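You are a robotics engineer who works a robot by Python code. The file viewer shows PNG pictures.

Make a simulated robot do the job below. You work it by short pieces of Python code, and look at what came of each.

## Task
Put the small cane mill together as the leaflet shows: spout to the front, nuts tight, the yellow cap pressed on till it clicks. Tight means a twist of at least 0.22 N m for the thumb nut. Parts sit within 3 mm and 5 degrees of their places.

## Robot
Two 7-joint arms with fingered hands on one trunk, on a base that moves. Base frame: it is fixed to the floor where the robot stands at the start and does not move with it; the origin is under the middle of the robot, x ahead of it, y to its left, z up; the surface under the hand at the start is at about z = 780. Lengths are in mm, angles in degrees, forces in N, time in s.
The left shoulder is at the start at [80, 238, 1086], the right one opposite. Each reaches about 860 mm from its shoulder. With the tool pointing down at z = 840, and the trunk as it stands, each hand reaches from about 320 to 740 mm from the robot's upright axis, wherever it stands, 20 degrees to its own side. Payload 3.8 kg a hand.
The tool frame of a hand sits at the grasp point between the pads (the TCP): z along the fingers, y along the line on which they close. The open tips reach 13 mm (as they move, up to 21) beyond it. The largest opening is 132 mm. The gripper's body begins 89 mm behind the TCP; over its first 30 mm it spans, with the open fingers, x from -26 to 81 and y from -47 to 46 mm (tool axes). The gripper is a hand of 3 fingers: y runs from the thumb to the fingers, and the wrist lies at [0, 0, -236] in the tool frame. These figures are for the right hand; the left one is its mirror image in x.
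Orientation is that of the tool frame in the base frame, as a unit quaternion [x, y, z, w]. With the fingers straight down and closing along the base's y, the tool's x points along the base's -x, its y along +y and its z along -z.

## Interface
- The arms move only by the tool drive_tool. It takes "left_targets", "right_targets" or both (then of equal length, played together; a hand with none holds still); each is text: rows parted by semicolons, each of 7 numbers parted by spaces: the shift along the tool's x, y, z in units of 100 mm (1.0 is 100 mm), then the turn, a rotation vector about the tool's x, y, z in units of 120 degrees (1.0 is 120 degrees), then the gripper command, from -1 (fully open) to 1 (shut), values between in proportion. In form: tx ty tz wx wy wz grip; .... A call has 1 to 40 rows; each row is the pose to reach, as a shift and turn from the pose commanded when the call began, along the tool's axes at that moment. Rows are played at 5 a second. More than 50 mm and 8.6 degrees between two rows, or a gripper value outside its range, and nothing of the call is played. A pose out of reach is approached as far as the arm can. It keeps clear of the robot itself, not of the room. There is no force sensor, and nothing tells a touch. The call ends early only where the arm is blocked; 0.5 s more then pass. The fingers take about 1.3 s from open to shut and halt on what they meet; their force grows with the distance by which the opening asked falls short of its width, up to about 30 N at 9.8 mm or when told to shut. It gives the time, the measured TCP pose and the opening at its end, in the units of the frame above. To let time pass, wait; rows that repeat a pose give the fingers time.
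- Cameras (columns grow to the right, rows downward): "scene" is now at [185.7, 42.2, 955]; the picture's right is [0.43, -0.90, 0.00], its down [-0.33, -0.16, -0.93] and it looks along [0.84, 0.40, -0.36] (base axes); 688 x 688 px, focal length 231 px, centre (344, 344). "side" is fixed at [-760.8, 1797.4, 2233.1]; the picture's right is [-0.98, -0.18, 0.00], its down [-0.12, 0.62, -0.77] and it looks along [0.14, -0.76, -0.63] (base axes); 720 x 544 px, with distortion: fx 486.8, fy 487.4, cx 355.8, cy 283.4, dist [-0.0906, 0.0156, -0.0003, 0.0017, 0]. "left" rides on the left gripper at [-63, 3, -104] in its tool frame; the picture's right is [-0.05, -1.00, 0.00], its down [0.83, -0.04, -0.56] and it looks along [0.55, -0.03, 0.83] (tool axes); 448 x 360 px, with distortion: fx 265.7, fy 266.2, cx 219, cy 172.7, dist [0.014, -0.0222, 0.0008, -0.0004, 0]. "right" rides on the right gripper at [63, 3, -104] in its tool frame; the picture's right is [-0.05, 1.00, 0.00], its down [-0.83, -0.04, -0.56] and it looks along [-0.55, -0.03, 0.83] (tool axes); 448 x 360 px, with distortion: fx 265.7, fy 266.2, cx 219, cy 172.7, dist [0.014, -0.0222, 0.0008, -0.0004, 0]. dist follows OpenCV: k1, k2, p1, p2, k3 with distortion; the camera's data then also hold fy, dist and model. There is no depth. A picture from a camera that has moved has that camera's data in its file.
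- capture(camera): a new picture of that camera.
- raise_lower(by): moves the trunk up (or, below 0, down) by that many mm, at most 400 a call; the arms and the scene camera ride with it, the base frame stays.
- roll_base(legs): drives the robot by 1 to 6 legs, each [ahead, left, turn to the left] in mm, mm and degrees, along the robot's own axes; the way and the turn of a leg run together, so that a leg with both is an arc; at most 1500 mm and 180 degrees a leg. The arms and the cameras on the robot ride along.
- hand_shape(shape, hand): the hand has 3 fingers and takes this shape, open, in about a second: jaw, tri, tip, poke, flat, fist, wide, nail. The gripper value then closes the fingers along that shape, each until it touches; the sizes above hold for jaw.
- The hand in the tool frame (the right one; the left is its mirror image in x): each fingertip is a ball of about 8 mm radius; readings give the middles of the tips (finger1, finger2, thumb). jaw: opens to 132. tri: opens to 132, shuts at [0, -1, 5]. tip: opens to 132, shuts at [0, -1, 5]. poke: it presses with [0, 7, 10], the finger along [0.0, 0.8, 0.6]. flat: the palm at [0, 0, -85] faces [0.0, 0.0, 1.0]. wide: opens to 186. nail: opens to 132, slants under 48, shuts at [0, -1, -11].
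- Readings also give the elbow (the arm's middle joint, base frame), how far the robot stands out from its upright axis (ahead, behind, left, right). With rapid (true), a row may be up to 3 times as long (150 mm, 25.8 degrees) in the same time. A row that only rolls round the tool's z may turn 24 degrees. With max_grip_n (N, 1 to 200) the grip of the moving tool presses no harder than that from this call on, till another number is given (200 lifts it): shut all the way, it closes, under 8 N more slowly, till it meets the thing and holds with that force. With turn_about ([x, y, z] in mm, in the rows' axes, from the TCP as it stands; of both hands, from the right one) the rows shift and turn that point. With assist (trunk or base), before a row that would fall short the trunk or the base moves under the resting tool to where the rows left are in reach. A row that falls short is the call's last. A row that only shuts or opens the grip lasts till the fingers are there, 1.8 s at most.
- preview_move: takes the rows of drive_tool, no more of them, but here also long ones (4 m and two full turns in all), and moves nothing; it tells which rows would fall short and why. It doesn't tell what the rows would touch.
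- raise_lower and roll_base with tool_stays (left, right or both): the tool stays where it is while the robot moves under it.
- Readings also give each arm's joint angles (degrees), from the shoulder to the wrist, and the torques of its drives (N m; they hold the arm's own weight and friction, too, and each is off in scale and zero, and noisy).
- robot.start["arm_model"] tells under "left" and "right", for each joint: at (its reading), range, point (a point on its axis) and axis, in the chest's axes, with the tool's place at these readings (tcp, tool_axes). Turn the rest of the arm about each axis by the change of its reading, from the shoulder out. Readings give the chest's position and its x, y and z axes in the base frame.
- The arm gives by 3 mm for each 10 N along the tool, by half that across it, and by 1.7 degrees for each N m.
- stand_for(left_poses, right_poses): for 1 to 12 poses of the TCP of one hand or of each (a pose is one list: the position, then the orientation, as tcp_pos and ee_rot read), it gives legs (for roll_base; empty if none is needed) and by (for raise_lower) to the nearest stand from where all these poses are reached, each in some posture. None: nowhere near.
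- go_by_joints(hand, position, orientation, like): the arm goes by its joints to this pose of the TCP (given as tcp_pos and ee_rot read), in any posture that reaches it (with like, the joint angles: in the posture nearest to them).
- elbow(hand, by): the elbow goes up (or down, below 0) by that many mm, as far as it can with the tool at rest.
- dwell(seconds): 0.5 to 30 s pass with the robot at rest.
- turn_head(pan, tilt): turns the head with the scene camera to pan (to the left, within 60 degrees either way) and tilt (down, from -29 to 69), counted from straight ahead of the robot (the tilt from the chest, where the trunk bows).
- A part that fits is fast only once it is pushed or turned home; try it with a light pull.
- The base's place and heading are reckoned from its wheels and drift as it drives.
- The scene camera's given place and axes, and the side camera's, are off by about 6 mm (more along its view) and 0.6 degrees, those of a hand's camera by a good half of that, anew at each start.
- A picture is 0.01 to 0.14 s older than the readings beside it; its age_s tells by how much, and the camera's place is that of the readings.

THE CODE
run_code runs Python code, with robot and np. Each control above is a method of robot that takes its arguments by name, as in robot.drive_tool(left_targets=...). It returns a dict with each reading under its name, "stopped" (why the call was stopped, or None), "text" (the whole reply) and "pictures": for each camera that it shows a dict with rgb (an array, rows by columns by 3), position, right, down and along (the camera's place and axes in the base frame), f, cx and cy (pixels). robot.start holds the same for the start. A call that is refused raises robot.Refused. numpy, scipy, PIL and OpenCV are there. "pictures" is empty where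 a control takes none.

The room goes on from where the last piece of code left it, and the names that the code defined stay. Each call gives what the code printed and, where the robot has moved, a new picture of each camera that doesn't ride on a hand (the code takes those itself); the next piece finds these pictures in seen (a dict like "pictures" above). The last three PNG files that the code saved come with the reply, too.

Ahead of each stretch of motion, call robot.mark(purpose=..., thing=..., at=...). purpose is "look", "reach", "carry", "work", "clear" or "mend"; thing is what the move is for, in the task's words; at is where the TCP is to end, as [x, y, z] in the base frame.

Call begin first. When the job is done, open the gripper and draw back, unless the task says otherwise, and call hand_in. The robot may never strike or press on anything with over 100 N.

Request:
begin()

```text
The code runs in /workdir/runs/start0.
time: 0.0
left_tcp_pos: [300.5, 320.1, 1088.7]
left_ee_rot: [0.001, 1.0, 0.0, 0.0]
left_finger_gap: 131.9
left_shape: jaw
left_fingertips: [[-12.7, 73.9, 4.9], [12.1, 74.2, 4.7], [-0.4, -74.7, 3.8]]
left_joint angles: [79.4, 103.8, -7.1, 125.8, -49.1, 115.2, -28.7]
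left_joint torques: [5.25, 6.37, 4.6, -3.09, 0.0, -0.01, -0.02]
left_elbow: [154.7, 536.6, 1181.2]
right_tcp_pos: [371.4, 29.0, 1065.6]
right_ee_rot: [0.0, 1.0, 0.0, 0.0]
right_finger_gap: 131.7
right_shape: jaw
right_fingertips: [[12.0, 73.6, 5.7], [-11.3, 74.4, 4.6], [-0.4, -74.3, 4.1]]
right_joint angles: [122.5, 32.1, -48.0, 101.6, 106.7, -115.2, 12.4]
right_joint torques: [14.35, 4.92, 4.69, -0.48, -0.03, -0.1, -0.09]
right_elbow: [403.6, -236.6, 1168.6]
trunk travel left (down, up): [-388.0, 93.0]
robot x, y, heading: [0.5, 3.0, 0.2]
stands out: [464.0, 280.0, 606.0, 312.0]
chest position: [37.0, 0.8, 1088.6]
chest axes: [[0.9042, 0.0, -0.4272], [0.0, 1.0, 0.0], [0.4272, 0.0, 0.9042]]
head pan, tilt: [25.4, 21.4]
at 0 s; pictures: scene, side
```

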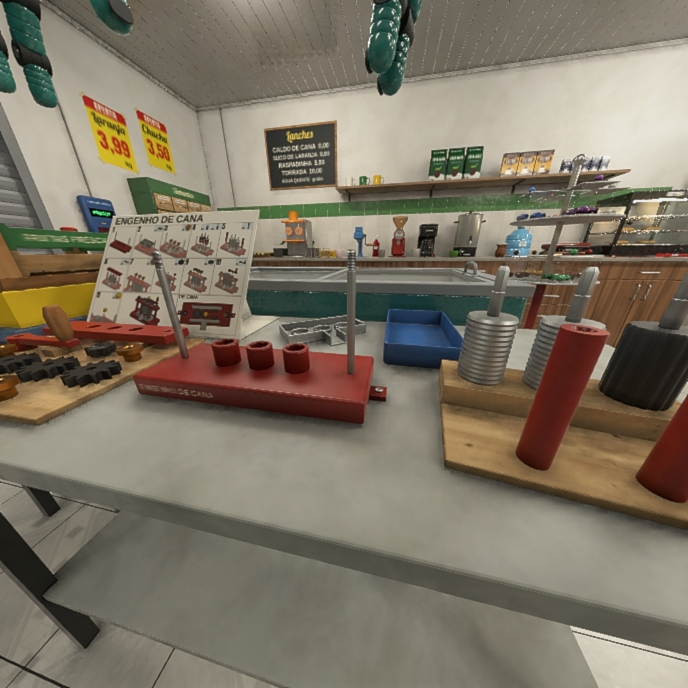

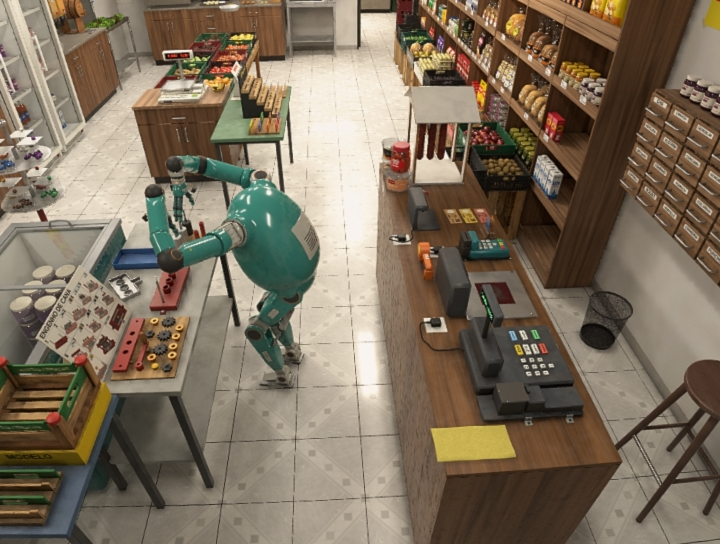

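```python
import numpy as np, cv2, json
from PIL import Image
print(robot.start.keys())
print(robot.start['text'] if 'text' in robot.start else '')
print(json.dumps(robot.start['arm_model'], default=lambda o: np.asarray(o).tolist()))
P={}
for c in ['scene','left','right']:
    r=robot.capture(camera=c)
    p=r['pictures'][c]; P[c]=p
    print(c,{k:v for k,v in p.items() if k!='rgb'})
def save(img,name,box=None,s=1):
    a=np.asarray(img)
    if box is not None: a=a[box[1]:box[3],box[0]:box[2]]
    if s!=1: a=cv2.resize(a,None,fx=s,fy=s,interpolation=cv2.INTER_CUBIC)
    Image.fromarray(a).save(name)
save(P['scene']['rgb'],'a.png',(80,200,270,350),6)
save(P['left']['rgb'],'l.png',None,2)
save(P['right']['rgb'],'r.png',None,2)
```

```text
dict_keys(['stopped', 'text', 'time', 'left_tcp_pos', 'left_ee_rot', 'left_finger_gap', 'left_shape', 'left_fingertips', 'left_joint angles', 'left_joint torques', 'left_elbow', 'right_tcp_pos', 'right_ee_rot', 'right_finger_gap', 'right_shape', 'right_fingertips', 'right_joint angles', 'right_joint torques', 'right_elbow', 'trunk travel left (down, up)', 'robot x, y, heading', 'stands out', 'chest position', 'chest axes', 'head pan, tilt', 'pictures', 'arm_model'])
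time: 0.0
left_tcp_pos: [300.5, 320.1, 1088.7]
left_ee_rot: [0.001, 1.0, 0.0, 0.0]
left_finger_gap: 131.9
left_shape: jaw
left_fingertips: [[-12.7, 73.9, 4.9], [12.1, 74.2, 4.7], [-0.4, -74.7, 3.8]]
left_joint angles: [79.4, 103.8, -7.1, 125.8, -49.1, 115.2, -28.7]
left_joint torques: [5.25, 6.37, 4.6, -3.09, 0.0, -0.01, -0.02]
left_elbow: [154.7, 536.6, 1181.2]
right_tcp_pos: [371.4, 29.0, 1065.6]
right_ee_rot: [0.0, 1.0, 0.0, 0.0]
right_finger_gap: 131.7
right_shape: jaw
right_fingertips: [[12.0, 73.6, 5.7], [-11.3, 74.4, 4.6], [-0.4, -74.3, 4.1]]
right_joint angles: [122.5, 32.1, -48.0, 101.6, 106.7, -115.2, 12.4]
right_joint torques: [14.35, 4.92, 4.69, -0.48, -0.03, -0.1, -0.09]
right_elbow: [403.6, -236.6, 1168.6]
trunk travel left (down, up): [-388.0, 93.0]
robot x, y, heading: [0.5, 3.0, 0.2]
stands out: [464.0, 280.0, 606.0, 312.0]
chest position: [37.0, 0.8, 1088.6]
chest axes: [[0.9042, 0.0, -0.4272], [0.0, 1.0, 0.0], [0.4272, 0.0, 0.9042]]
head pan, tilt: [25.4, 21.4]
{"left": {"at": [79.44, 103.76, -7.11, 125.79, -49.1, 115.16, -28.75], "range": [[-66.0, 170.0], [-23.0, 147.0], [-147.0, 147.0], [2.0, 144.0], [-164.0, 164.0], [-115.0, 115.0], [-172.0, 172.0]], "point": [[20.0, 173.9, 0.0], [40.1, 238.0, 15.9], [45.7, 330.5, 43.4], [68.0, 537.9, 134.5], [94.8, 480.3, 211.4], [137.6, 319.7, 326.8], [161.1, 319.7, 277.0]], "axis": [[0.0, -0.9553, -0.2955], [0.1833, -0.2905, 0.9392], [-0.0587, -0.9569, -0.2845], [0.9511, 0.033, -0.3072], [-0.2117, 0.7937, -0.5703], [0.7927, 0.4807, 0.3748], [-0.4274, -0.0001, 0.9041]], "slides": [false, false, false, false, false, false, false], "tcp": [238.6, 319.7, 113.1], "tool_axes": [[-0.9041, 0.0002, -0.4274], [0.0002, 1.0, 0.0002], [0.4274, 0.0001, -0.9041]]}, "right": {"at": [122.52, 32.12, -48.02, 101.59, 106.7, -115.17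, 12.42], "range": [[-66.0, 170.0], [-23.0, 147.0], [-147.0, 147.0], [2.0, 144.0], [-164.0, 164.0], [-115.0, 115.0], [-172.0, 172.0]], "point": [[20.0, -173.9, 0.0], [37.2, -233.6, 30.0], [116.0, -242.6, 85.3], [294.0, -237.4, 227.0], [282.4, -150.7, 274.9], [210.0, 28.2, 335.8], [233.5, 28.2, 286.1]], "axis": [[0.0, -0.9553, 0.2955], [0.5375, -0.2492, -0.8056], [0.8148, -0.0927, 0.5723], [-0.5449, -0.4596, 0.7013], [-0.3576, 0.8839, 0.3013], [0.883, 0.215, 0.4172], [0.4272, 0.0, -0.9042]], "slides": [false, false, false, false, false, false, false], "tcp": [311.0, 28.2, 122.1], "tool_axes": [[-0.9042, 0.0001, -0.4272], [0.0001, 1.0, 0.0], [0.4272, 0.0, -0.9042]]}}
scene {'position': array([185.7,  42.2, 955. ]), 'right': array([ 0.4289, -0.9033,  0.    ]), 'down': array([-0.3293, -0.1564, -0.9312]), 'along': array([ 0.8412,  0.3994, -0.3646]), 'f': 230.6, 'cx': 344.0, 'cy': 344.0, 'age_s': 0.033}
left {'position': array([ 365.3,  323.6, 1192.4]), 'right': array([ 5.200e-02, -9.987e-01, -4.000e-04]), 'down': array([-0.8302, -0.0435,  0.5557]), 'along': array([-0.5551, -0.0286, -0.8314]), 'f': 265.7, 'cx': 219.0, 'cy': 172.7, 'fy': 266.2, 'dist': array([ 0.014 , -0.0222,  0.0008, -0.0004,  0.    ]), 'model': 'radial', 'age_s': 0.049}
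right {'position': array([ 307.7,   30.5, 1168.5]), 'right': array([ 0.0528,  0.9986, -0.001 ]), 'down': array([ 0.8307, -0.0434,  0.555 ]), 'along': array([ 0.5542, -0.0301, -0.8318]), 'f': 265.7, 'cx': 219.0, 'cy': 172.7, 'fy': 266.2, 'dist': array([ 0.014 , -0.0222,  0.0008, -0.0004,  0.    ]), 'model': 'radial', 'age_s': 0.051}
at 0 s; pictures: a.png, l.png, r.png
```

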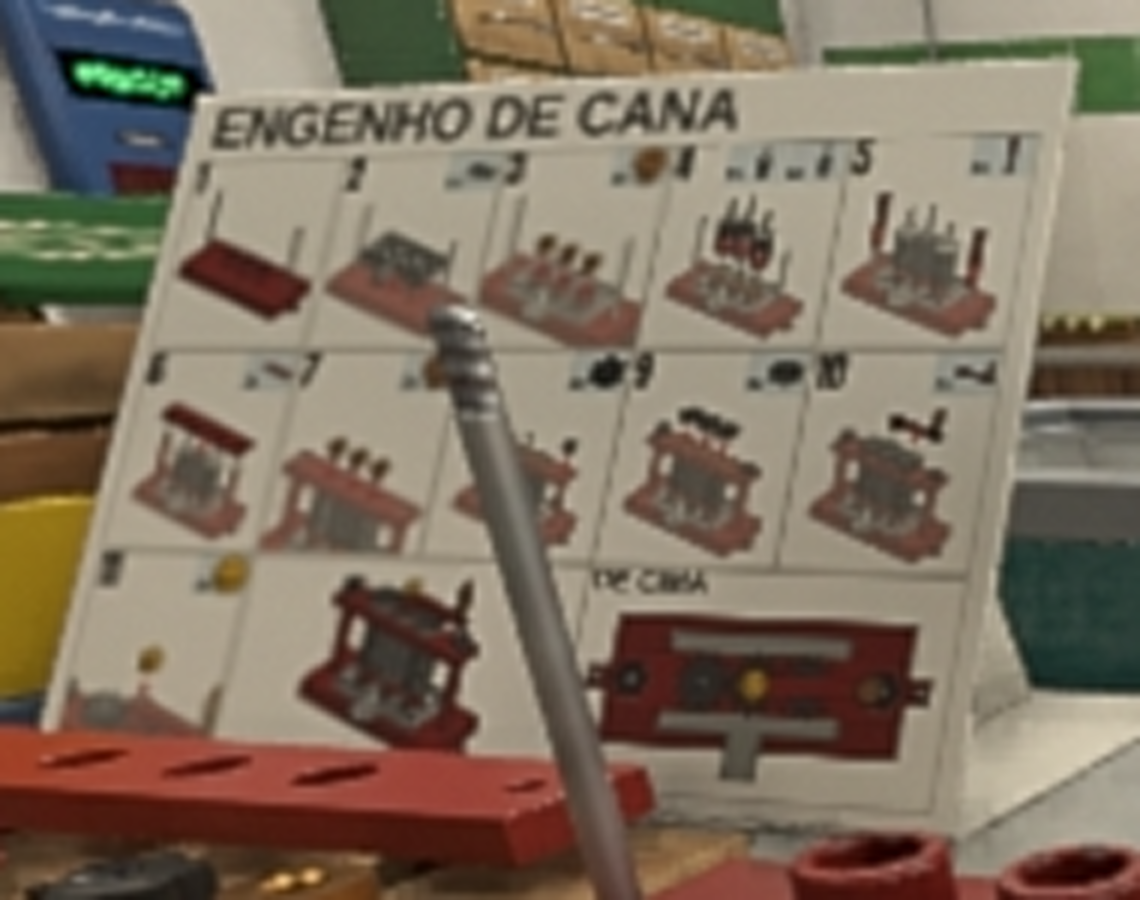

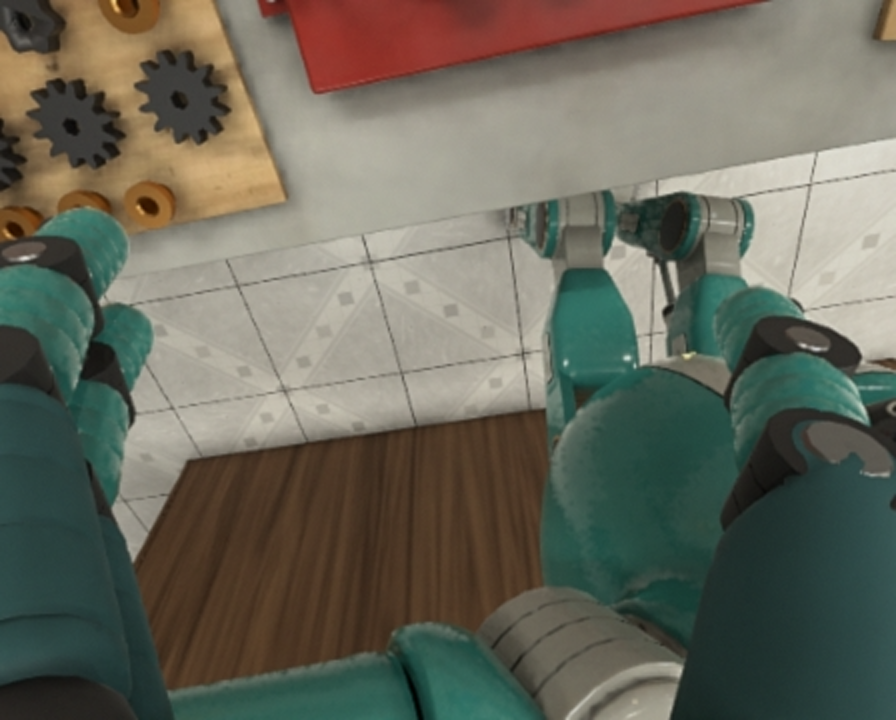

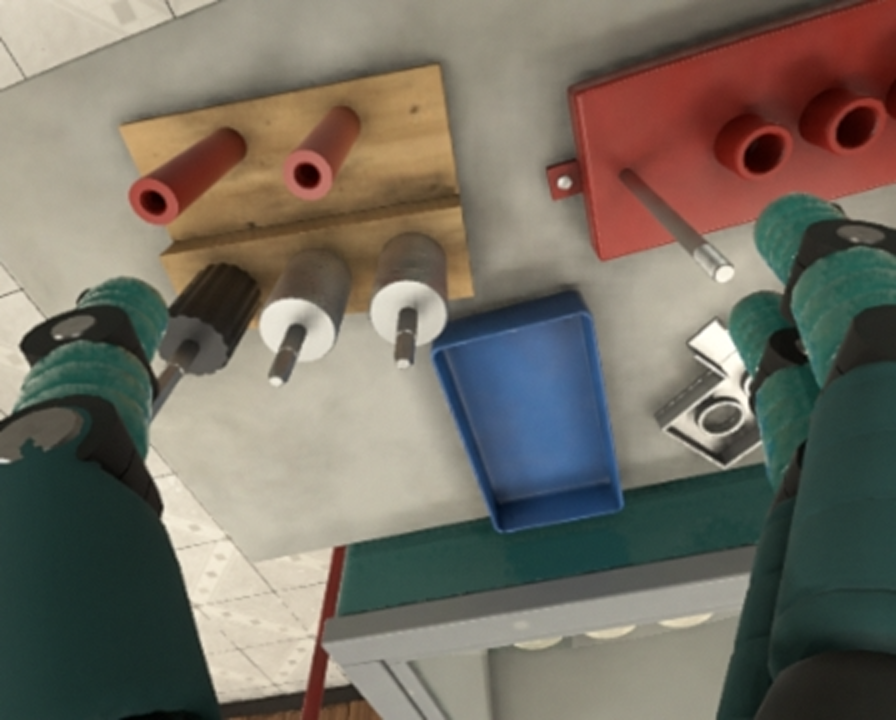

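```python
import os
print(os.getcwd(), os.listdir('.'))
save(P['scene']['rgb'],'a.png',(0,280,200,440),6)
save(P['scene']['rgb'],'b.png',(120,240,420,440),4)
r=robot.capture(camera='side'); P['side']=r['pictures']['side']
save(P['side']['rgb'],'c.png',(20,200,240,400),5)
```

```text
/workdir/runs/start0 ['now.json', '.link', 'r.png', '.new', 'a.png', '.mark', '.shown', 'l.png', 'printed.txt', 'pics']
at 0 s; pictures: a.png, b.png, c.png
```

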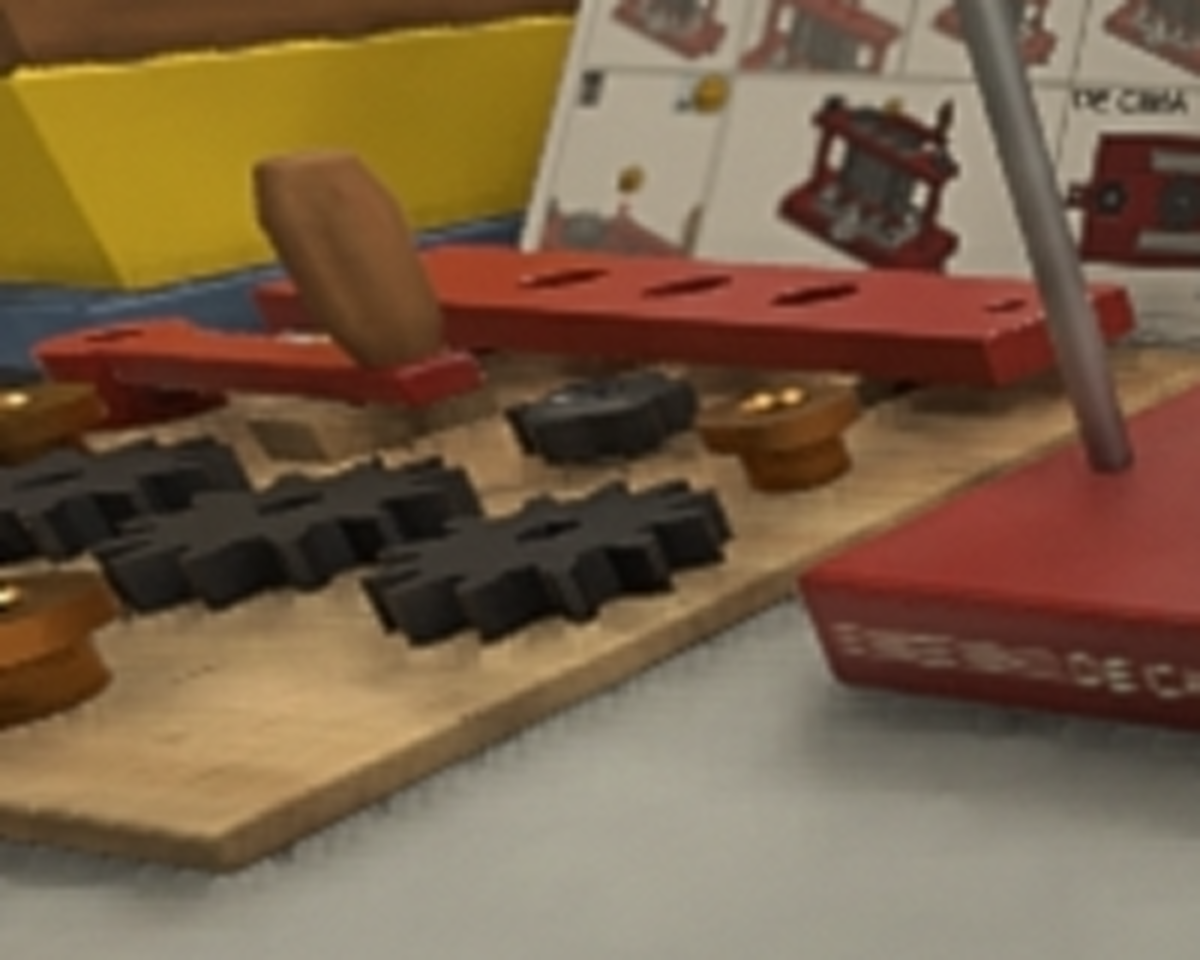

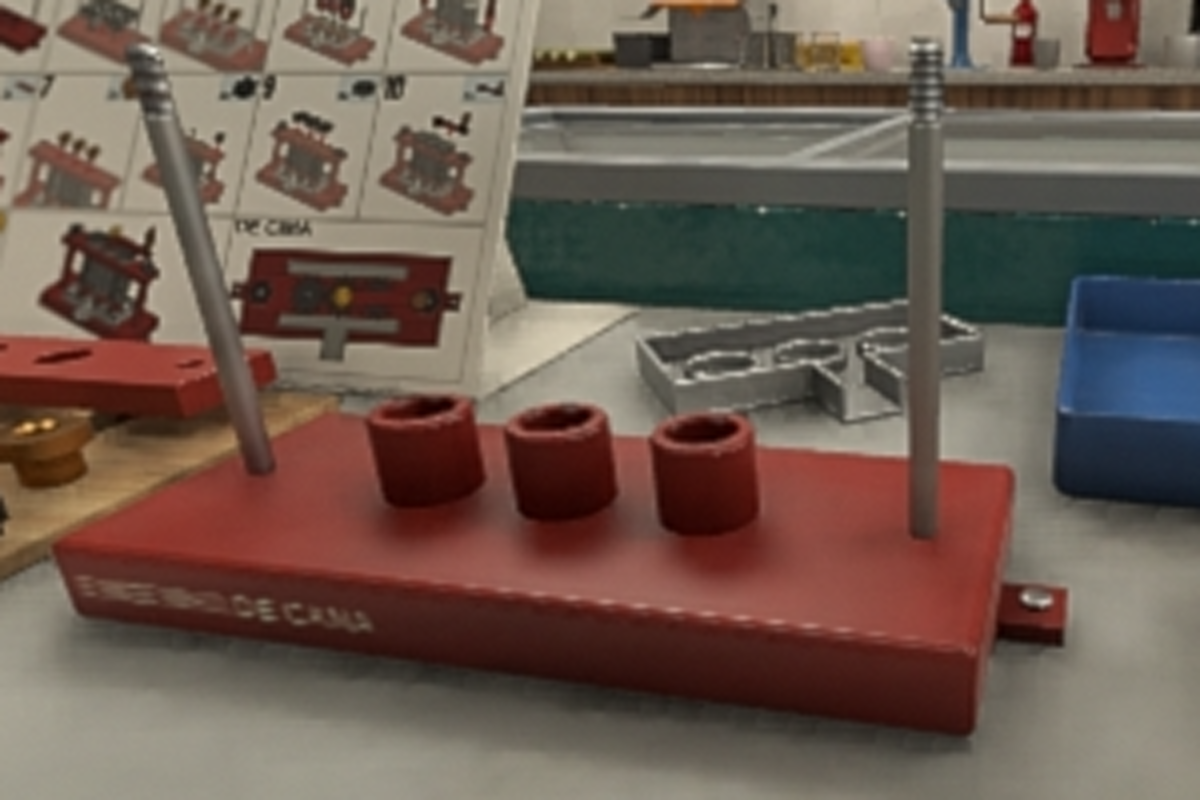

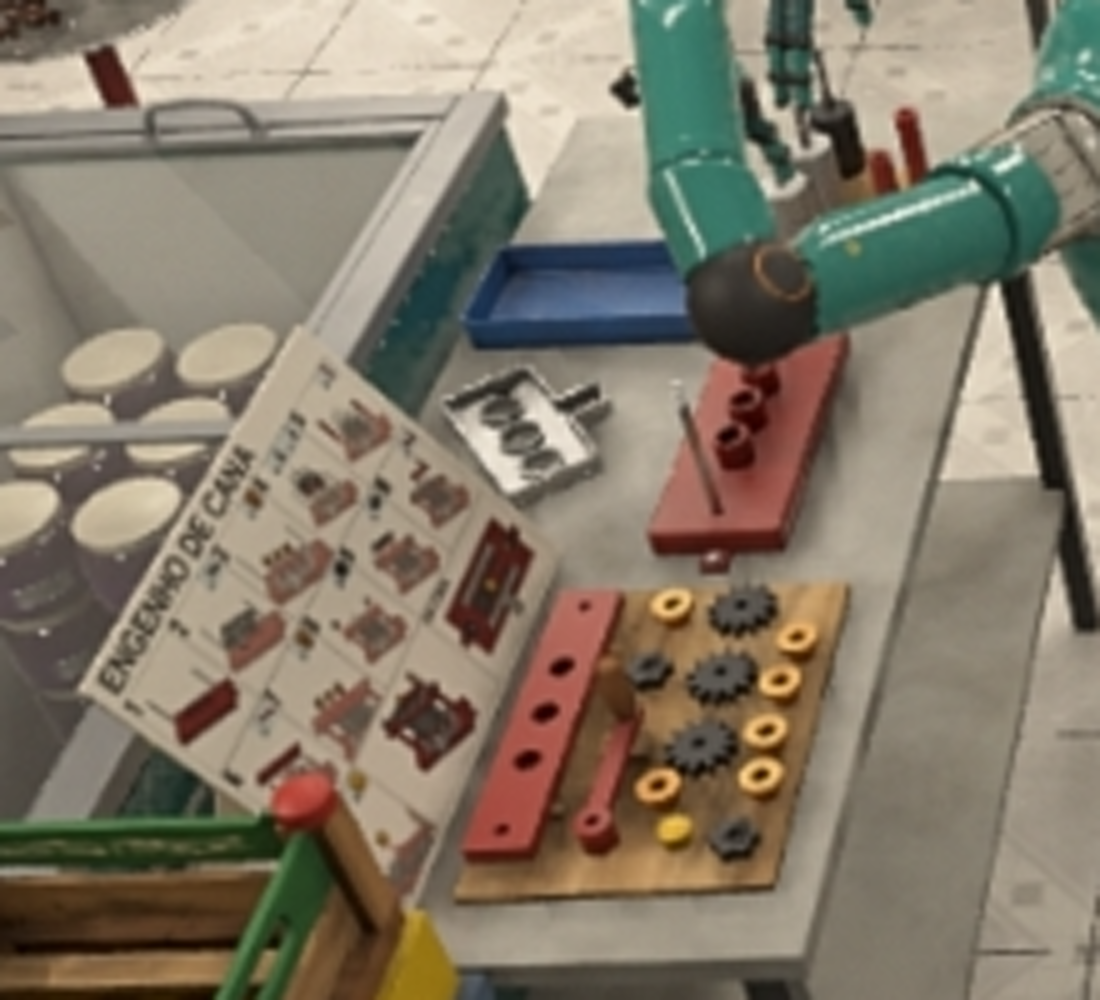

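```python
from scipy.spatial.transform import Rotation as Rot, Slerp
from scipy.optimize import least_squares
np.set_printoptions(precision=2,suppress=True,linewidth=160)
def Kof(p):
    return np.array([[p['f'],0,p['cx']],[0,p.get('fy',p['f']),p['cy']],[0,0,1.]])
def Dof(p): return np.array(p.get('dist',np.zeros(5)),float)
def Rc(p):
    M=np.array([p['right'],p['down'],p['along']],float).T
    u,s,vt=np.linalg.svd(M); return u@vt
def ray(p,uv):
    x=cv2.undistortPointsIter(np.array([[uv]],float),Kof(p),Dof(p),None,None,(3,50,1e-9))[0,0]
    d=Rc(p)@np.array([x[0],x[1],1]); return np.array(p['position'],float),d/np.linalg.norm(d)
def onz(p,uv,z):
    o,d=ray(p,uv); return o+d*(z-o[2])/d[2]
def proj(p,X):
    X=np.atleast_2d(np.array(X,float)); c=(X-p['position'])@Rc(p)
    x=c[:,0]/c[:,2]; y=c[:,1]/c[:,2]; k1,k2,p1,p2,k3=Dof(p); r2=x*x+y*y
    f=1+k1*r2+k2*r2**2+k3*r2**3
    xd=x*f+2*p1*x*y+p2*(r2+2*x*x); yd=y*f+p1*(r2+2*y*y)+2*p2*x*y
    K=Kof(p); return np.stack([K[0,0]*xd+K[0,2],K[1,1]*yd+K[1,2]],1)
def tri(obs):
    A=np.zeros((3,3));b=np.zeros(3);rs=[]
    for p,uv in obs:
        o,d=ray(p,uv);M=np.eye(3)-np.outer(d,d);A+=M;b+=M@o;rs.append((o,M))
    X=np.linalg.solve(A,b); return X,[round(float(np.linalg.norm(M@(X-o))),1) for o,M in rs]
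S=P['scene'];L=P['left'];Rr=P['right'];SD=P['side']
# right post top / base
print('post top',tri([(S,(351.5,250.5)),(Rr,(362,136))]))
print('post base',tri([(S,(351,373.5)),(Rr,(313.5,88))]))
print('screw',tri([(S,(379,389.5)),(Rr,(282.5,91.5))]))
print('sock R',tri([(S,(295.5,347)),(Rr,(382,77))]))
print('sock M',tri([(S,(259.5,344)),(Rr,(429,63))]))
print('base corner FR',tri([(S,(364,403)),(Rr,(287,44))]))
print('base corner FL',tri([(S,(134,376)),(L,(158,46))]))
print('tube top',tri([(S,(582,329)),(Rr,(153.5,88))]))
print('roller top',tri([(S,(504,267)),(Rr,(202,182))]))
print('gear',tri([(S,(91,368)),(L,(90,50))]))
for n,uv in dict(plateR=(136.6,321.5),plateL=(120,366),crankhub=(139,365),cap=(155,366),nut1=(167,367),nut2=(150,334),gear1=(168.5,322),gear3=(160,349),tray=(125,287),leafTL=(37,338),leafTR=(80,265),leafBR=(132,310)).items():
    print(n,onz(SD,uv,795))
```

```text
post top (array([416.3 , 146.03, 958.81]), [2.6, 2.6])
post base (array([415.5 , 144.96, 818.34]), [3.0, 3.0])
screw (array([423.23, 109.77, 800.33]), [2.2, 2.2])
sock R (array([398.16, 213.  , 848.14]), [3.1, 3.1])
sock M (array([385.36, 260.98, 849.01]), [4.2, 4.2])
base corner FR (array([360.36, 106.  , 822.48]), [1.9, 1.9])
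base corner FL (array([305.69, 400.74, 807.85]), [0.9, 0.9])
tube top (array([378.98, -35.99, 910.04]), [0.7, 0.7])
roller top (array([468.67,   3.24, 942.84]), [0.7, 0.7])
gear (array([295.32, 493.16, 803.87]), [0.8, 0.8])
plateR [447.75 501.44 795.  ]
plateL [381.85 746.93 795.  ]
crankhub [308.51 726.5  795.  ]
cap [242.3  718.24 795.  ]
nut1 [192.48 713.35 795.  ]
nut2 [350.55 559.73 795.  ]
gear1 [306.43 476.99 795.  ]
gear3 [266.43 630.4  795.  ]
tray [627.68 297.26 795.  ]
leafTL [829.62 680.6  795.  ]
leafTR [957.97 182.51 795.  ]
leafBR [507.6 437.8 795. ]
at 0 s; pictures: none, as the robot has not moved
```

```python
AM=robot.start['arm_model']
ST=dict(robot.start)
def fk(hand,q,st=None,full=False):
    st=st or ST; m=AM[hand]
    R=np.eye(3);t=np.zeros(3);pts=[]
    for i in range(7):
        a=np.array(m['axis'][i]);a/=np.linalg.norm(a);p=np.array(m['point'][i])
        pts.append(R@p+t)
        Ri=Rot.from_rotvec(a*np.radians(q[i]-m['at'][i])).as_matrix()
        t=R@(p-Ri@p)+t; R=R@Ri
    C=np.array(st['chest axes']).T; c=np.array(st['chest position'])
    T=np.array(m['tool_axes']).T
    pos=C@(R@np.array(m['tcp'])+t)+c; Ro=C@R@T
    if full: return pos,Ro,[C@p+c for p in pts]
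    return pos,Ro
for h in ['left','right']:
    p,R,pts=fk(h,ST[h+'_joint angles'],full=True); print(p,R.round(2).tolist()); print(np.array(pts))
def Rdown(yaw,tilt=0,roll=0):
    # yaw: heading (deg) of tool x in the base plane; tilt: tool z leans toward tool x by tilt
    x=np.array([np.cos(np.radians(yaw)),np.sin(np.radians(yaw)),0]);z=np.array([0,0,-1.]);y=np.cross(z,x)
    return np.array([x,y,z]).T@Rot.from_euler('y',tilt,degrees=True).as_matrix()@Rot.from_euler('x',roll,degrees=True).as_matrix()
def ik(hand,pos,R,q0,st=None,w=0.02):
    rg=np.array(AM[hand]['range']);q0=np.clip(np.array(q0,float),rg[:,0]+.1,rg[:,1]-.1)
    def f(q):
        p,Rq=fk(hand,q,st)
        return np.r_[p-pos,np.degrees(Rot.from_matrix(Rq@R.T).as_rotvec())*3,w*(q-q0)]
    s=least_squares(f,q0,bounds=(rg[:,0],rg[:,1]))
    return s.x,np.linalg.norm(s.fun[:6])
for pos in [(600,300,820),(385,260,860),(385,260,1050),(300,490,800),(240,720,800),(415,625,820),(470,0,900),(380,-120,900)]:
    print(pos)
    q=ST['left_joint angles']
    q,e=ik('left',np.array(pos),Rdown(180),q); print('  180',q.round(),round(e,1))
    for yaw in [100,10,280]:
        q2,e=ik('left',np.array(pos),Rdown(yaw),q); print('  ',yaw,q2.round(),round(e,1))
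```

```text
[ 300.89  320.79 1088.87] [[-1.0, -0.0, -0.0], [-0.0, 1.0, 0.0], [0.0, 0.0, -1.0]]
[[  55.08  174.7  1080.06]
 [  80.04  238.8  1085.84]
 [  96.8   331.31 1108.35]
 [ 155.76  538.71 1181.27]
 [ 212.89  481.11 1239.3 ]
 [ 301.01  320.51 1325.24]
 [ 300.95  320.58 1270.17]]
[ 370.27   28.96 1066.08] [[-1.0, -0.0, -0.0], [-0.0, 1.0, -0.0], [0.0, -0.0, -1.0]]
[[  55.08 -173.1  1080.06]
 [  83.45 -232.8  1099.83]
 [ 178.34 -241.78 1116.13]
 [ 399.84 -236.52 1168.13]
 [ 409.79 -149.83 1216.41]
 [ 370.29   29.03 1302.45]
 [ 370.29   29.02 1247.48]]
(600, 300, 820)
  180 [  85.   60.  -48.   77. -102.   96.  -58.] 0.0
   100 [  87.   61.  -52.   77. -100.   94. -137.] 0.0
   10 [ 143.   61. -147.  107. -104.   34. -172.] 81.6
   280 [  81.   57.  -39.   76. -108.  101.   41.] 0.0
(385, 260, 860)
  180 [ 66.  78. -31. 132. -91. 100. -24.] 0.0
   100 [  66.   79.  -31.  132.  -91.  100. -104.] 0.0
   10 [ 159.   75. -147.  140.  -96.   50. -172.] 35.3
   280 [ 65.  78. -30. 132. -91. 100.  76.] 0.0
(385, 260, 1050)
  180 [ 99.  83. -33. 120. -64. 115. -21.] 0.0
   100 [  99.   83.  -33.  120.  -64.  115. -101.] 0.0
   10 [ 101.   80.  -33.  127.  -65.  115. -172.] 43.0
   280 [107.  87. -45. 121. -63. 110.  76.] 0.0
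(300, 490, 800)
  180 [ 54. 127. -67. 125. -77.  46. -74.] 0.0
   100 [  58.  126.  -70.  125.  -78.   47. -153.] 0.0
   10 [  -2.  147.  -42.  123. -164.  -15. -147.] 25.4
   280 [ 46. 128. -60. 125. -74.  43.  25.] 0.0
(240, 720, 800)
  180 [  58.  123.  -91.   81.  -40.   49. -135.] 0.0
   100 [ 107.  131. -119.   98.  -90.   56. -172.] 49.4
   10 [ -30.  137.  -45.   79. -153.  -46. -166.] 0.1
   280 [ 43. 123. -81.  81. -34.  47. -38.] 0.0
(415, 625, 820)
  180 [ 40. 106. -37.  79. -71.  71. -99.] 0.0
   100 [  17.   93.    3.   81.  -90.   84. -172.] 9.4
   10 [ -34.  147.  -23.   72. -164.  -50. -138.] 11.1
   280 [ 42. 106. -39.  79. -70.  70.   1.] 0.0
(470, 0, 900)
  180 [102.  34. -54.  97. -97. 107.  -8.] 0.0
   100 [103.  35. -57.  97. -96. 105. -88.] 0.0
   10 [ 111.   39.  -68.  100.  -90.   96. -172.] 12.0
   280 [  97.   30.  -47.   97. -103.  114.   91.] 0.0
(380, -120, 900)
  180 [109.  16. -59.  94. -97. 106.   9.] 0.0
   100 [110.  17. -61.  94. -95. 104. -70.] 0.0
   10 [ 111.   17.  -63.   95.  -94.  102. -160.] 0.0
   280 [ 103.   12.  -53.   94. -104.  113.  108.] 0.0
at 0 s; pictures: none, as the robot has not moved
```

```python
print('leaf TR',tri([(S,(259.5,210.5)),(SD,(80,265))]))
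print('leaf TL',tri([(S,(113,216)),(SD,(36,338))]))
print('leaf BR',tri([(S,(240,339)),(SD,(132,310))]))
def stat(x,y,h):
    Rz=Rot.from_euler('z',h,degrees=True).as_matrix()
    return {'chest axes':(Rz@np.array(robot.start['chest axes']).T).T,'chest position':Rz@np.array([36.5,-2,1088.6])+[x,y,0]}
keys=[('left',(600,290,800),230),('left',(385,260,850),280),('left',(385,260,850),100),('left',(385,260,1050),280),('left',(362,375,1000),280),('left',(410,146,1000),280),('left',(240,510,800),280),('left',(300,490,800),280),('left',(190,713,800),280),('left',(415,625,820),280),
 ('right',(470,0,900),100),('right',(490,-130,900),100),('right',(380,-36,900),100),('right',(390,-120,900),100),('right',(385,260,920),100),('right',(375,310,1040),100),('right',(362,375,1080),100),('right',(410,146,1080),100)]
for b in [(0,0,0),(0,130,10),(-30,140,10),(0,180,10),(20,100,10)]:
    print(b); st=stat(*b)
    for h,pos,yaw in keys:
        q0=[66,78,-31,120,-91,100,0] if h=='left' else [66,78,-31,120,91,-100,0]
        q,e=ik(h,np.array(pos),Rdown(yaw),q0,st); print('   ',h,pos,yaw,q.round(),round(e,1))
```

```text
leaf TR (array([ 648.5 ,  474.03, 1050.14]), [3.6, 3.6])
leaf TL (array([ 546.8 ,  882.37, 1049.8 ]), [3.4, 3.4])
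leaf BR (array([507.26, 436.36, 789.92]), [3.7, 3.7])
(0, 0, 0)
    left (600, 290, 800) 230 [  81.   57.  -44.   76. -107.   97.   -8.] 0.0
    left (385, 260, 850) 280 [ 63.  78. -30. 131. -93. 100.  76.] 0.0
    left (385, 260, 850) 100 [  65.   79.  -33.  131.  -92.   98. -104.] 0.0
    left (385, 260, 1050) 280 [ 99.  83. -33. 120. -64. 115.  79.] 0.0
    left (362, 375, 1000) 280 [ 43.  93.  14. 121. -72. 115.  57.] 0.0
    left (410, 146, 1000) 280 [103.  61. -42. 119. -75. 113.  94.] 0.0
    left (240, 510, 800) 280 [ 61. 135. -83. 129. -76.  40.  17.] 0.0
    left (300, 490, 800) 280 [ 57. 126. -69. 125. -77.  47.  26.] 0.0
    left (190, 713, 800) 280 [  72.  128. -106.   87.  -44.   47.  -37.] 0.0
    left (415, 625, 820) 280 [ 45. 106. -43.  78. -70.  70.  -0.] 0.0
    right (470, 0, 900) 100 [  98.   30.  -48.   97.   78. -113.   71.] 0.0
    right (490, -130, 900) 100 [  90.   49.  -42.  105.   82. -112.   60.] 0.0
    right (380, -36, 900) 100 [  94.   37.  -48.  120.   86. -113.   88.] 0.0
    right (390, -120, 900) 100 [  88.   52.  -43.  126.   90. -111.   79.] 0.0
    right (385, 260, 920) 100 [ 120.  -11.  -51.   52.   72. -105.   74.] 0.0
    right (375, 310, 1040) 100 [ 151.  -21.  -55.   11.   93. -102.   57.] 11.0
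    right (362, 375, 1080) 100 [159. -22. -73.  11. 116. -93.  60.] 47.4
    right (410, 146, 1080) 100 [ 132.   13.  -51.   68.   95. -115.   78.] 0.0
(0, 130, 10)
    left (600, 290, 800) 230 [  97.   28.  -53.   59. -112.   96.   -3.] 0.0
    left (385, 260, 850) 280 [  83.   39.  -45.  119. -104.  114.   88.] 0.0
    left (385, 260, 850) 100 [ 90.  44. -54. 119. -99. 105. -90.] 0.0
    left (385, 260, 1050) 280 [116.  48. -47. 109. -72. 114.  93.] 0.0
    left (362, 375, 1000) 280 [ 99.  68. -39. 122. -73. 112.  81.] 0.0
    left (410, 146, 1000) 280 [114.  26. -49.  97. -87. 115.  96.] 0.0
    left (240, 510, 800) 280 [ 50. 109. -43. 143. -95.  65.  58.] 0.0
    left (300, 490, 800) 280 [ 46.  86. -26. 134. -98.  88.  59.] 0.0
    left (190, 713, 800) 280 [ 60. 128. -76. 117. -70.  45.   2.] 0.0
    left (415, 625, 820) 280 [ 59.  82. -30.  97. -96.  92.  27.] 0.0
    right (470, 0, 900) 100 [  81.   65.  -37.  119.   89. -109.   69.] 0.0
    right (490, -130, 900) 100 [ 66.  87. -27. 116.  94. -99.  47.] 0.0
    right (380, -36, 900) 100 [  75.   78.  -33.  139.   98. -102.   79.] 0.0
    right (390, -120, 900) 100 [ 61. 105. -28. 138. 104. -84.  57.] 0.0
    right (385, 260, 920) 100 [ 102.   21.  -50.  101.   81. -115.   96.] 0.0
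    right (375, 310, 1040) 100 [ 123.   17.  -50.   83.   94. -115.   95.] 0.0
    right (362, 375, 1080) 100 [ 134.    7.  -50.   62.   92. -115.   88.] 0.0
    right (410, 146, 1080) 100 [ 122.   47.  -49.  104.  111. -115.   91.] 0.0
(-30, 140, 10)
    left (600, 290, 800) 230 [ 102.   21.  -54.   43. -112.   93.  -10.] 0.1
    left (385, 260, 850) 280 [  85.   36.  -46.  112. -106.  114.   84.] 0.0
    left (385, 260, 850) 100 [  92.   42.  -55.  112. -100.  105.  -94.] 0.0
    left (385, 260, 1050) 280 [117.  45. -49. 102. -76. 115.  88.] 0.0
    left (362, 375, 1000) 280 [100.  62. -40. 116. -77. 115.  79.] 0.0
    left (410, 146, 1000) 280 [115.  23. -49.  89. -90. 115.  90.] 0.0
    left (240, 510, 800) 280 [ 44.  98. -31. 139. -96.  76.  59.] 0.0
    left (300, 490, 800) 280 [  52.   79.  -29.  129. -100.   94.   59.] 0.0
    left (190, 713, 800) 280 [ 57. 124. -69. 116. -72.  48.   7.] 0.0
    left (415, 625, 820) 280 [ 65.  76. -32.  91. -99.  95.  27.] 0.0
    right (470, 0, 900) 100 [  81.   65.  -36.  113.   87. -109.   62.] 0.0
    right (490, -130, 900) 100 [  68.   84.  -28.  109.   92. -101.   42.] 0.0
    right (380, -36, 900) 100 [  74.   79.  -32.  134.   96. -103.   72.] 0.0
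    right (390, -120, 900) 100 [ 60. 101. -27. 131. 102. -88.  52.] 0.0
    right (385, 260, 920) 100 [ 102.   24.  -49.   98.   80. -115.   90.] 0.0
    right (375, 310, 1040) 100 [ 123.   20.  -50.   81.   93. -115.   89.] 0.0
    right (362, 375, 1080) 100 [ 133.    9.  -50.   59.   92. -115.   83.] 0.0
    right (410, 146, 1080) 100 [ 121.   49.  -51.  100.  109. -115.   84.] 0.0
(0, 180, 10)
    left (600, 290, 800) 230 [ 100.   22.  -54.   55. -113.   96.   -0.] 0.0
    left (385, 260, 850) 280 [  87.   31.  -48.  115. -106.  115.   93.] 0.0
    left (385, 260, 850) 100 [  94.   36.  -57.  115. -100.  105.  -85.] 0.0
    left (385, 260, 1050) 280 [119.  40. -49. 105. -74. 114.  97.] 0.0
    left (362, 375, 1000) 280 [104.  60. -43. 122. -73. 112.  89.] 0.0
    left (410, 146, 1000) 280 [116.  18. -50.  90. -90. 115.  97.] 0.0
    left (240, 510, 800) 280 [  30.   62.   -2.  144. -105.  115.   61.] 7.4
    left (300, 490, 800) 280 [  53.   75.  -30.  138. -102.   98.   69.] 0.0
    left (190, 713, 800) 280 [ 59. 129. -74. 127. -78.  44.  15.] 0.0
    left (415, 625, 820) 280 [ 61.  78. -31. 103. -98.  95.  36.] 0.0
    right (470, 0, 900) 100 [  75.   74.  -33.  121.   92. -106.   62.] 0.0
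    right (490, -130, 900) 100 [ 59.  97. -27. 114.  99. -91.  37.] 0.0
    right (380, -36, 900) 100 [ 65.  93. -26. 140. 101. -94.  67.] 0.0
    right (390, -120, 900) 100 [  28.   77.   19.  134.   94. -115.   50.] 0.0
    right (385, 260, 920) 100 [ 100.   30.  -49.  110.   86. -114.   98.] 0.0
    right (375, 310, 1040) 100 [ 121.   26.  -50.   94.   99. -114.   98.] 0.0
    right (362, 375, 1080) 100 [ 130.   16.  -51.   77.   98. -115.   94.] 0.0
    right (410, 146, 1080) 100 [ 119.   56.  -47.  110.  114. -115.   89.] 0.0
(20, 100, 10)
    left (600, 290, 800) 230 [  93.   34.  -52.   69. -111.   98.   -1.] 0.0
    left (385, 260, 850) 280 [  81.   45.  -44.  125. -101.  113.   89.] 0.0
    left (385, 260, 850) 100 [ 87.  50. -51. 125. -97. 106. -90.] 0.0
    left (385, 260, 1050) 280 [115.  55. -46. 115. -68. 113.  93.] 0.0
    left (362, 375, 1000) 280 [ 96.  75. -36. 126. -70. 111.  78.] 0.0
    left (410, 146, 1000) 280 [113.  32. -50. 105. -82. 113.  99.] 0.0
    left (240, 510, 800) 280 [ 54. 118. -55. 143. -93.  55.  50.] 0.0
    left (300, 490, 800) 280 [ 46. 100. -34. 135. -94.  73.  54.] 0.0
    left (190, 713, 800) 280 [ 61. 129. -82. 113. -66.  44.  -7.] 0.0
    left (415, 625, 820) 280 [ 54.  87. -29.  96. -93.  89.  23.] 0.0
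    right (470, 0, 900) 100 [  84.   61.  -39.  122.   89. -110.   76.] 0.0
    right (490, -130, 900) 100 [  68.   84.  -28.  121.   94. -101.   54.] 0.0
    right (380, -36, 900) 100 [  81.   71.  -37.  142.   98. -104.   88.] 0.0
    right (390, -120, 900) 100 [ 64.  96. -26. 142. 102. -91.  67.] 0.0
    right (385, 260, 920) 100 [ 104.   16.  -50.   97.   80. -115.   98.] 0.0
    right (375, 310, 1040) 100 [ 125.   12.  -49.   79.   92. -115.   96.] 0.0
    right (362, 375, 1080) 100 [ 136.    0.  -48.   54.   89. -115.   86.] 0.0
    right (410, 146, 1080) 100 [ 123.   42.  -49.  103.  110. -115.   96.] 0.0
at 0 s; pictures: none, as the robot has not moved
```

```python
PICS=[]   # (tag, camera, picture, state)
def upd(r):
    global ST
    for k,v in r.items():
        if k not in('pictures','text'): ST[k]=v
    if r.get('stopped'): print('STOPPED:',r['stopped'])
    return r
def cap(c,tag=None):
    r=robot.capture(camera=c); upd(r); p=r['pictures'][c]; p['cam']=c; p['st']=dict(ST); p['tag']=tag; p['id']=len(PICS); PICS.append(p); return p
for c in P: P[c]['cam']=c; P[c]['st']=dict(ST); P[c]['tag']='start'; P[c]['id']=len(PICS); PICS.append(P[c])
robot.mark(purpose='reach',thing='stand in front of the cane mill',at=[230,515,1089])
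r=upd(robot.roll_base(legs=[[0,150,10]])); print(r['text'])
robot.mark(purpose='look',thing='leaflet and mill',at=list(ST['left_tcp_pos']))
r=upd(robot.turn_head(pan=8,tilt=30))
S1=cap('scene','s1');R1=cap('right','s1');L1=cap('left','s1')
print(robot.capture(camera='scene')['text'])
save(R1['rgb'],'r.png',None,2);save(L1['rgb'],'l.png',None,2)
```

```text
time: 2.1
left_tcp_pos: [230.2, 515.2, 1089.5]
left_ee_rot: [-0.085, 0.996, 0.0, -0.001]
left_finger_gap: 131.9
left_shape: jaw
left_fingertips: [[-12.7, 73.9, 4.9], [12.1, 74.2, 4.7], [-0.4, -74.7, 3.8]]
left_joint angles: [79.4, 103.8, -7.1, 125.8, -49.1, 115.1, -28.8]
left_joint torques: [5.7, 5.83, 4.21, -2.83, -0.05, 0.11, 0.02]
left_elbow: [49.1, 704.5, 1181.1]
right_tcp_pos: [348.1, 238.9, 1064.8]
right_ee_rot: [-0.086, 0.996, 0.0, 0.0]
right_finger_gap: 131.7
right_shape: jaw
right_fingertips: [[12.0, 73.6, 5.7], [-11.3, 74.4, 4.6], [-0.4, -74.3, 4.1]]
right_joint angles: [122.5, 32.1, -48.0, 101.6, 106.7, -115.2, 12.4]
right_joint torques: [14.07, 5.2, 4.79, -0.34, -0.04, -0.01, -0.1]
right_elbow: [421.8, -17.5, 1169.9]
trunk travel left (down, up): [-388.0, 93.0]
robot x, y, heading: [-10.1, 150.2, 9.6]
stands out: [464.0, 280.0, 605.0, 312.0]
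chest position: [25.0, 155.1, 1088.3]
chest axes: [[0.8909, 0.1541, -0.4272], [-0.1701, 0.9854, 0.0006], [0.4211, 0.0722, 0.9041]]
head pan, tilt: [25.4, 21.4]
taken
at 3 s; pictures: scene, side, r.png, l.png
```

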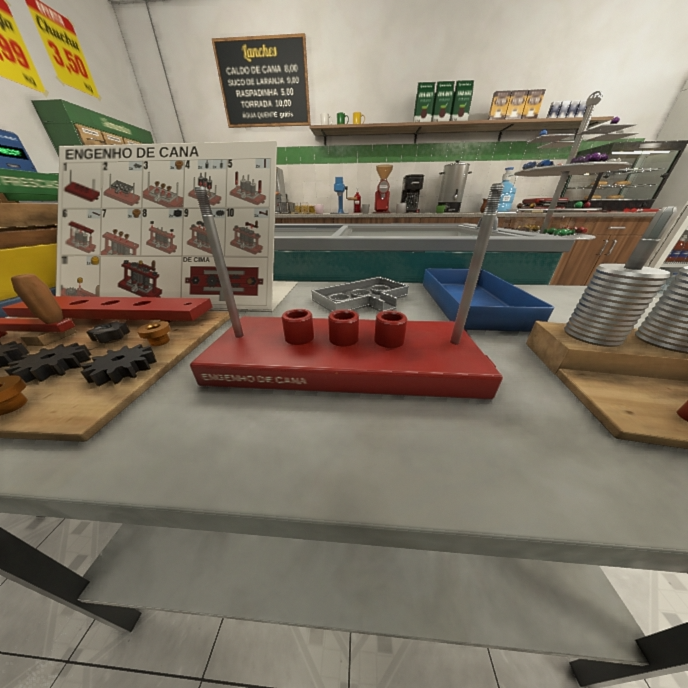

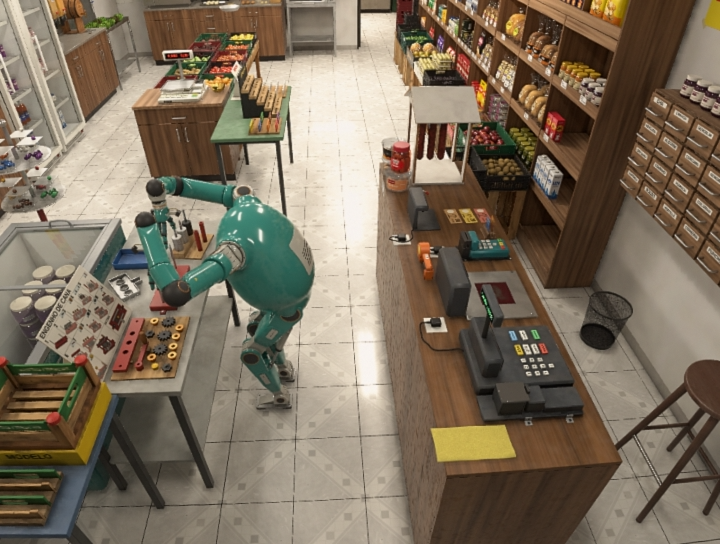

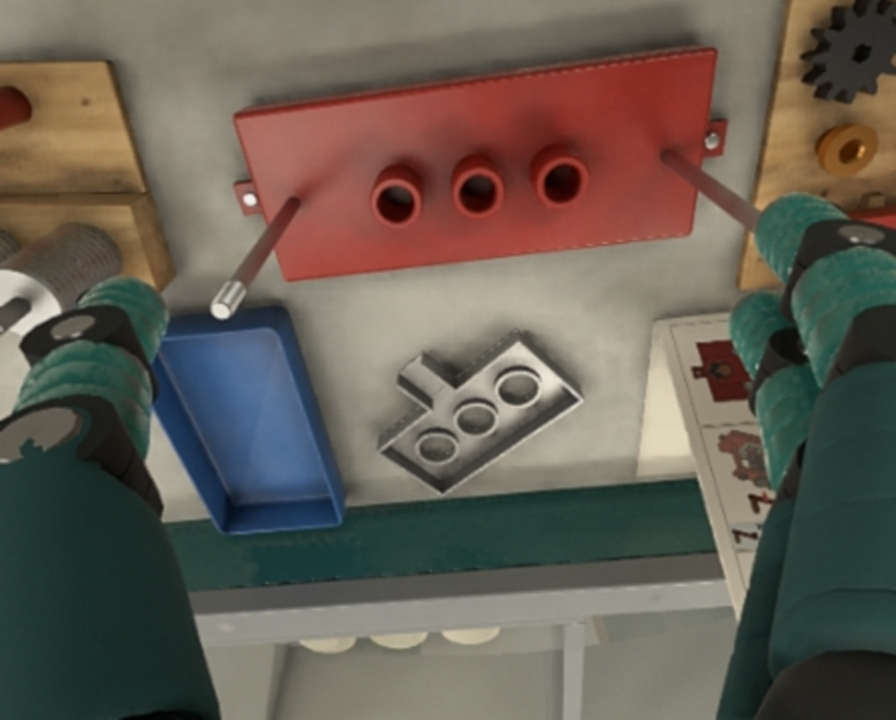

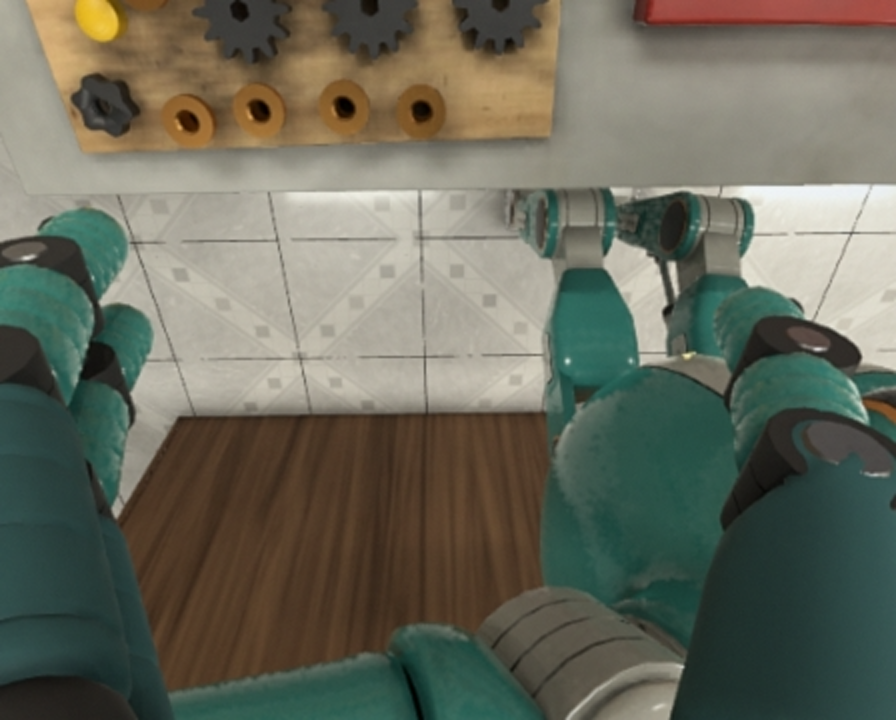

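```python
r=robot.capture(camera='scene'); print(r.keys()); print({k:v for k,v in S1.items() if k not in('rgb','st')})
def avg(c,n=6,tag=None):
    p=cap(c,tag); a=p['rgb'].astype(float); poss=[p['position']]
    for i in range(n-1):
        q=robot.capture(camera=c)['pictures'][c]; a+=q['rgb']; poss.append(q['position'])
    p['rgb']=np.clip(a/n+.5,0,255).astype(np.uint8); 
    if np.ptp(np.array(poss),axis=0).max()>0.05: print('camera poses differ',np.ptp(np.array(poss),axis=0))
    return p
S1=avg('scene',8,'s1')
src=np.float32([[59,146],[276,141],[272,309],[55,306]]); W,H=1680,1188
Hm=cv2.getPerspectiveTransform(src,np.float32([[0,0],[W,0],[W,H],[0,H]]))
w=cv2.warpPerspective(S1['rgb'],Hm,(W,H),flags=cv2.INTER_LANCZOS4)
save(w,'a.png')
```

```text
dict_keys(['stopped', 'text', 'taken', 'pictures'])
{'position': array([174.1, 195.1, 940.4]), 'right': array([ 0.31, -0.95,  0.  ]), 'down': array([-0.48, -0.15, -0.87]), 'along': array([ 0.82,  0.27, -0.5 ]), 'f': 230.6, 'cx': 344.0, 'cy': 344.0, 'age_s': 0.039, 'cam': 'scene', 'tag': 's1', 'id': 4}
at 3 s; pictures: a.png
```

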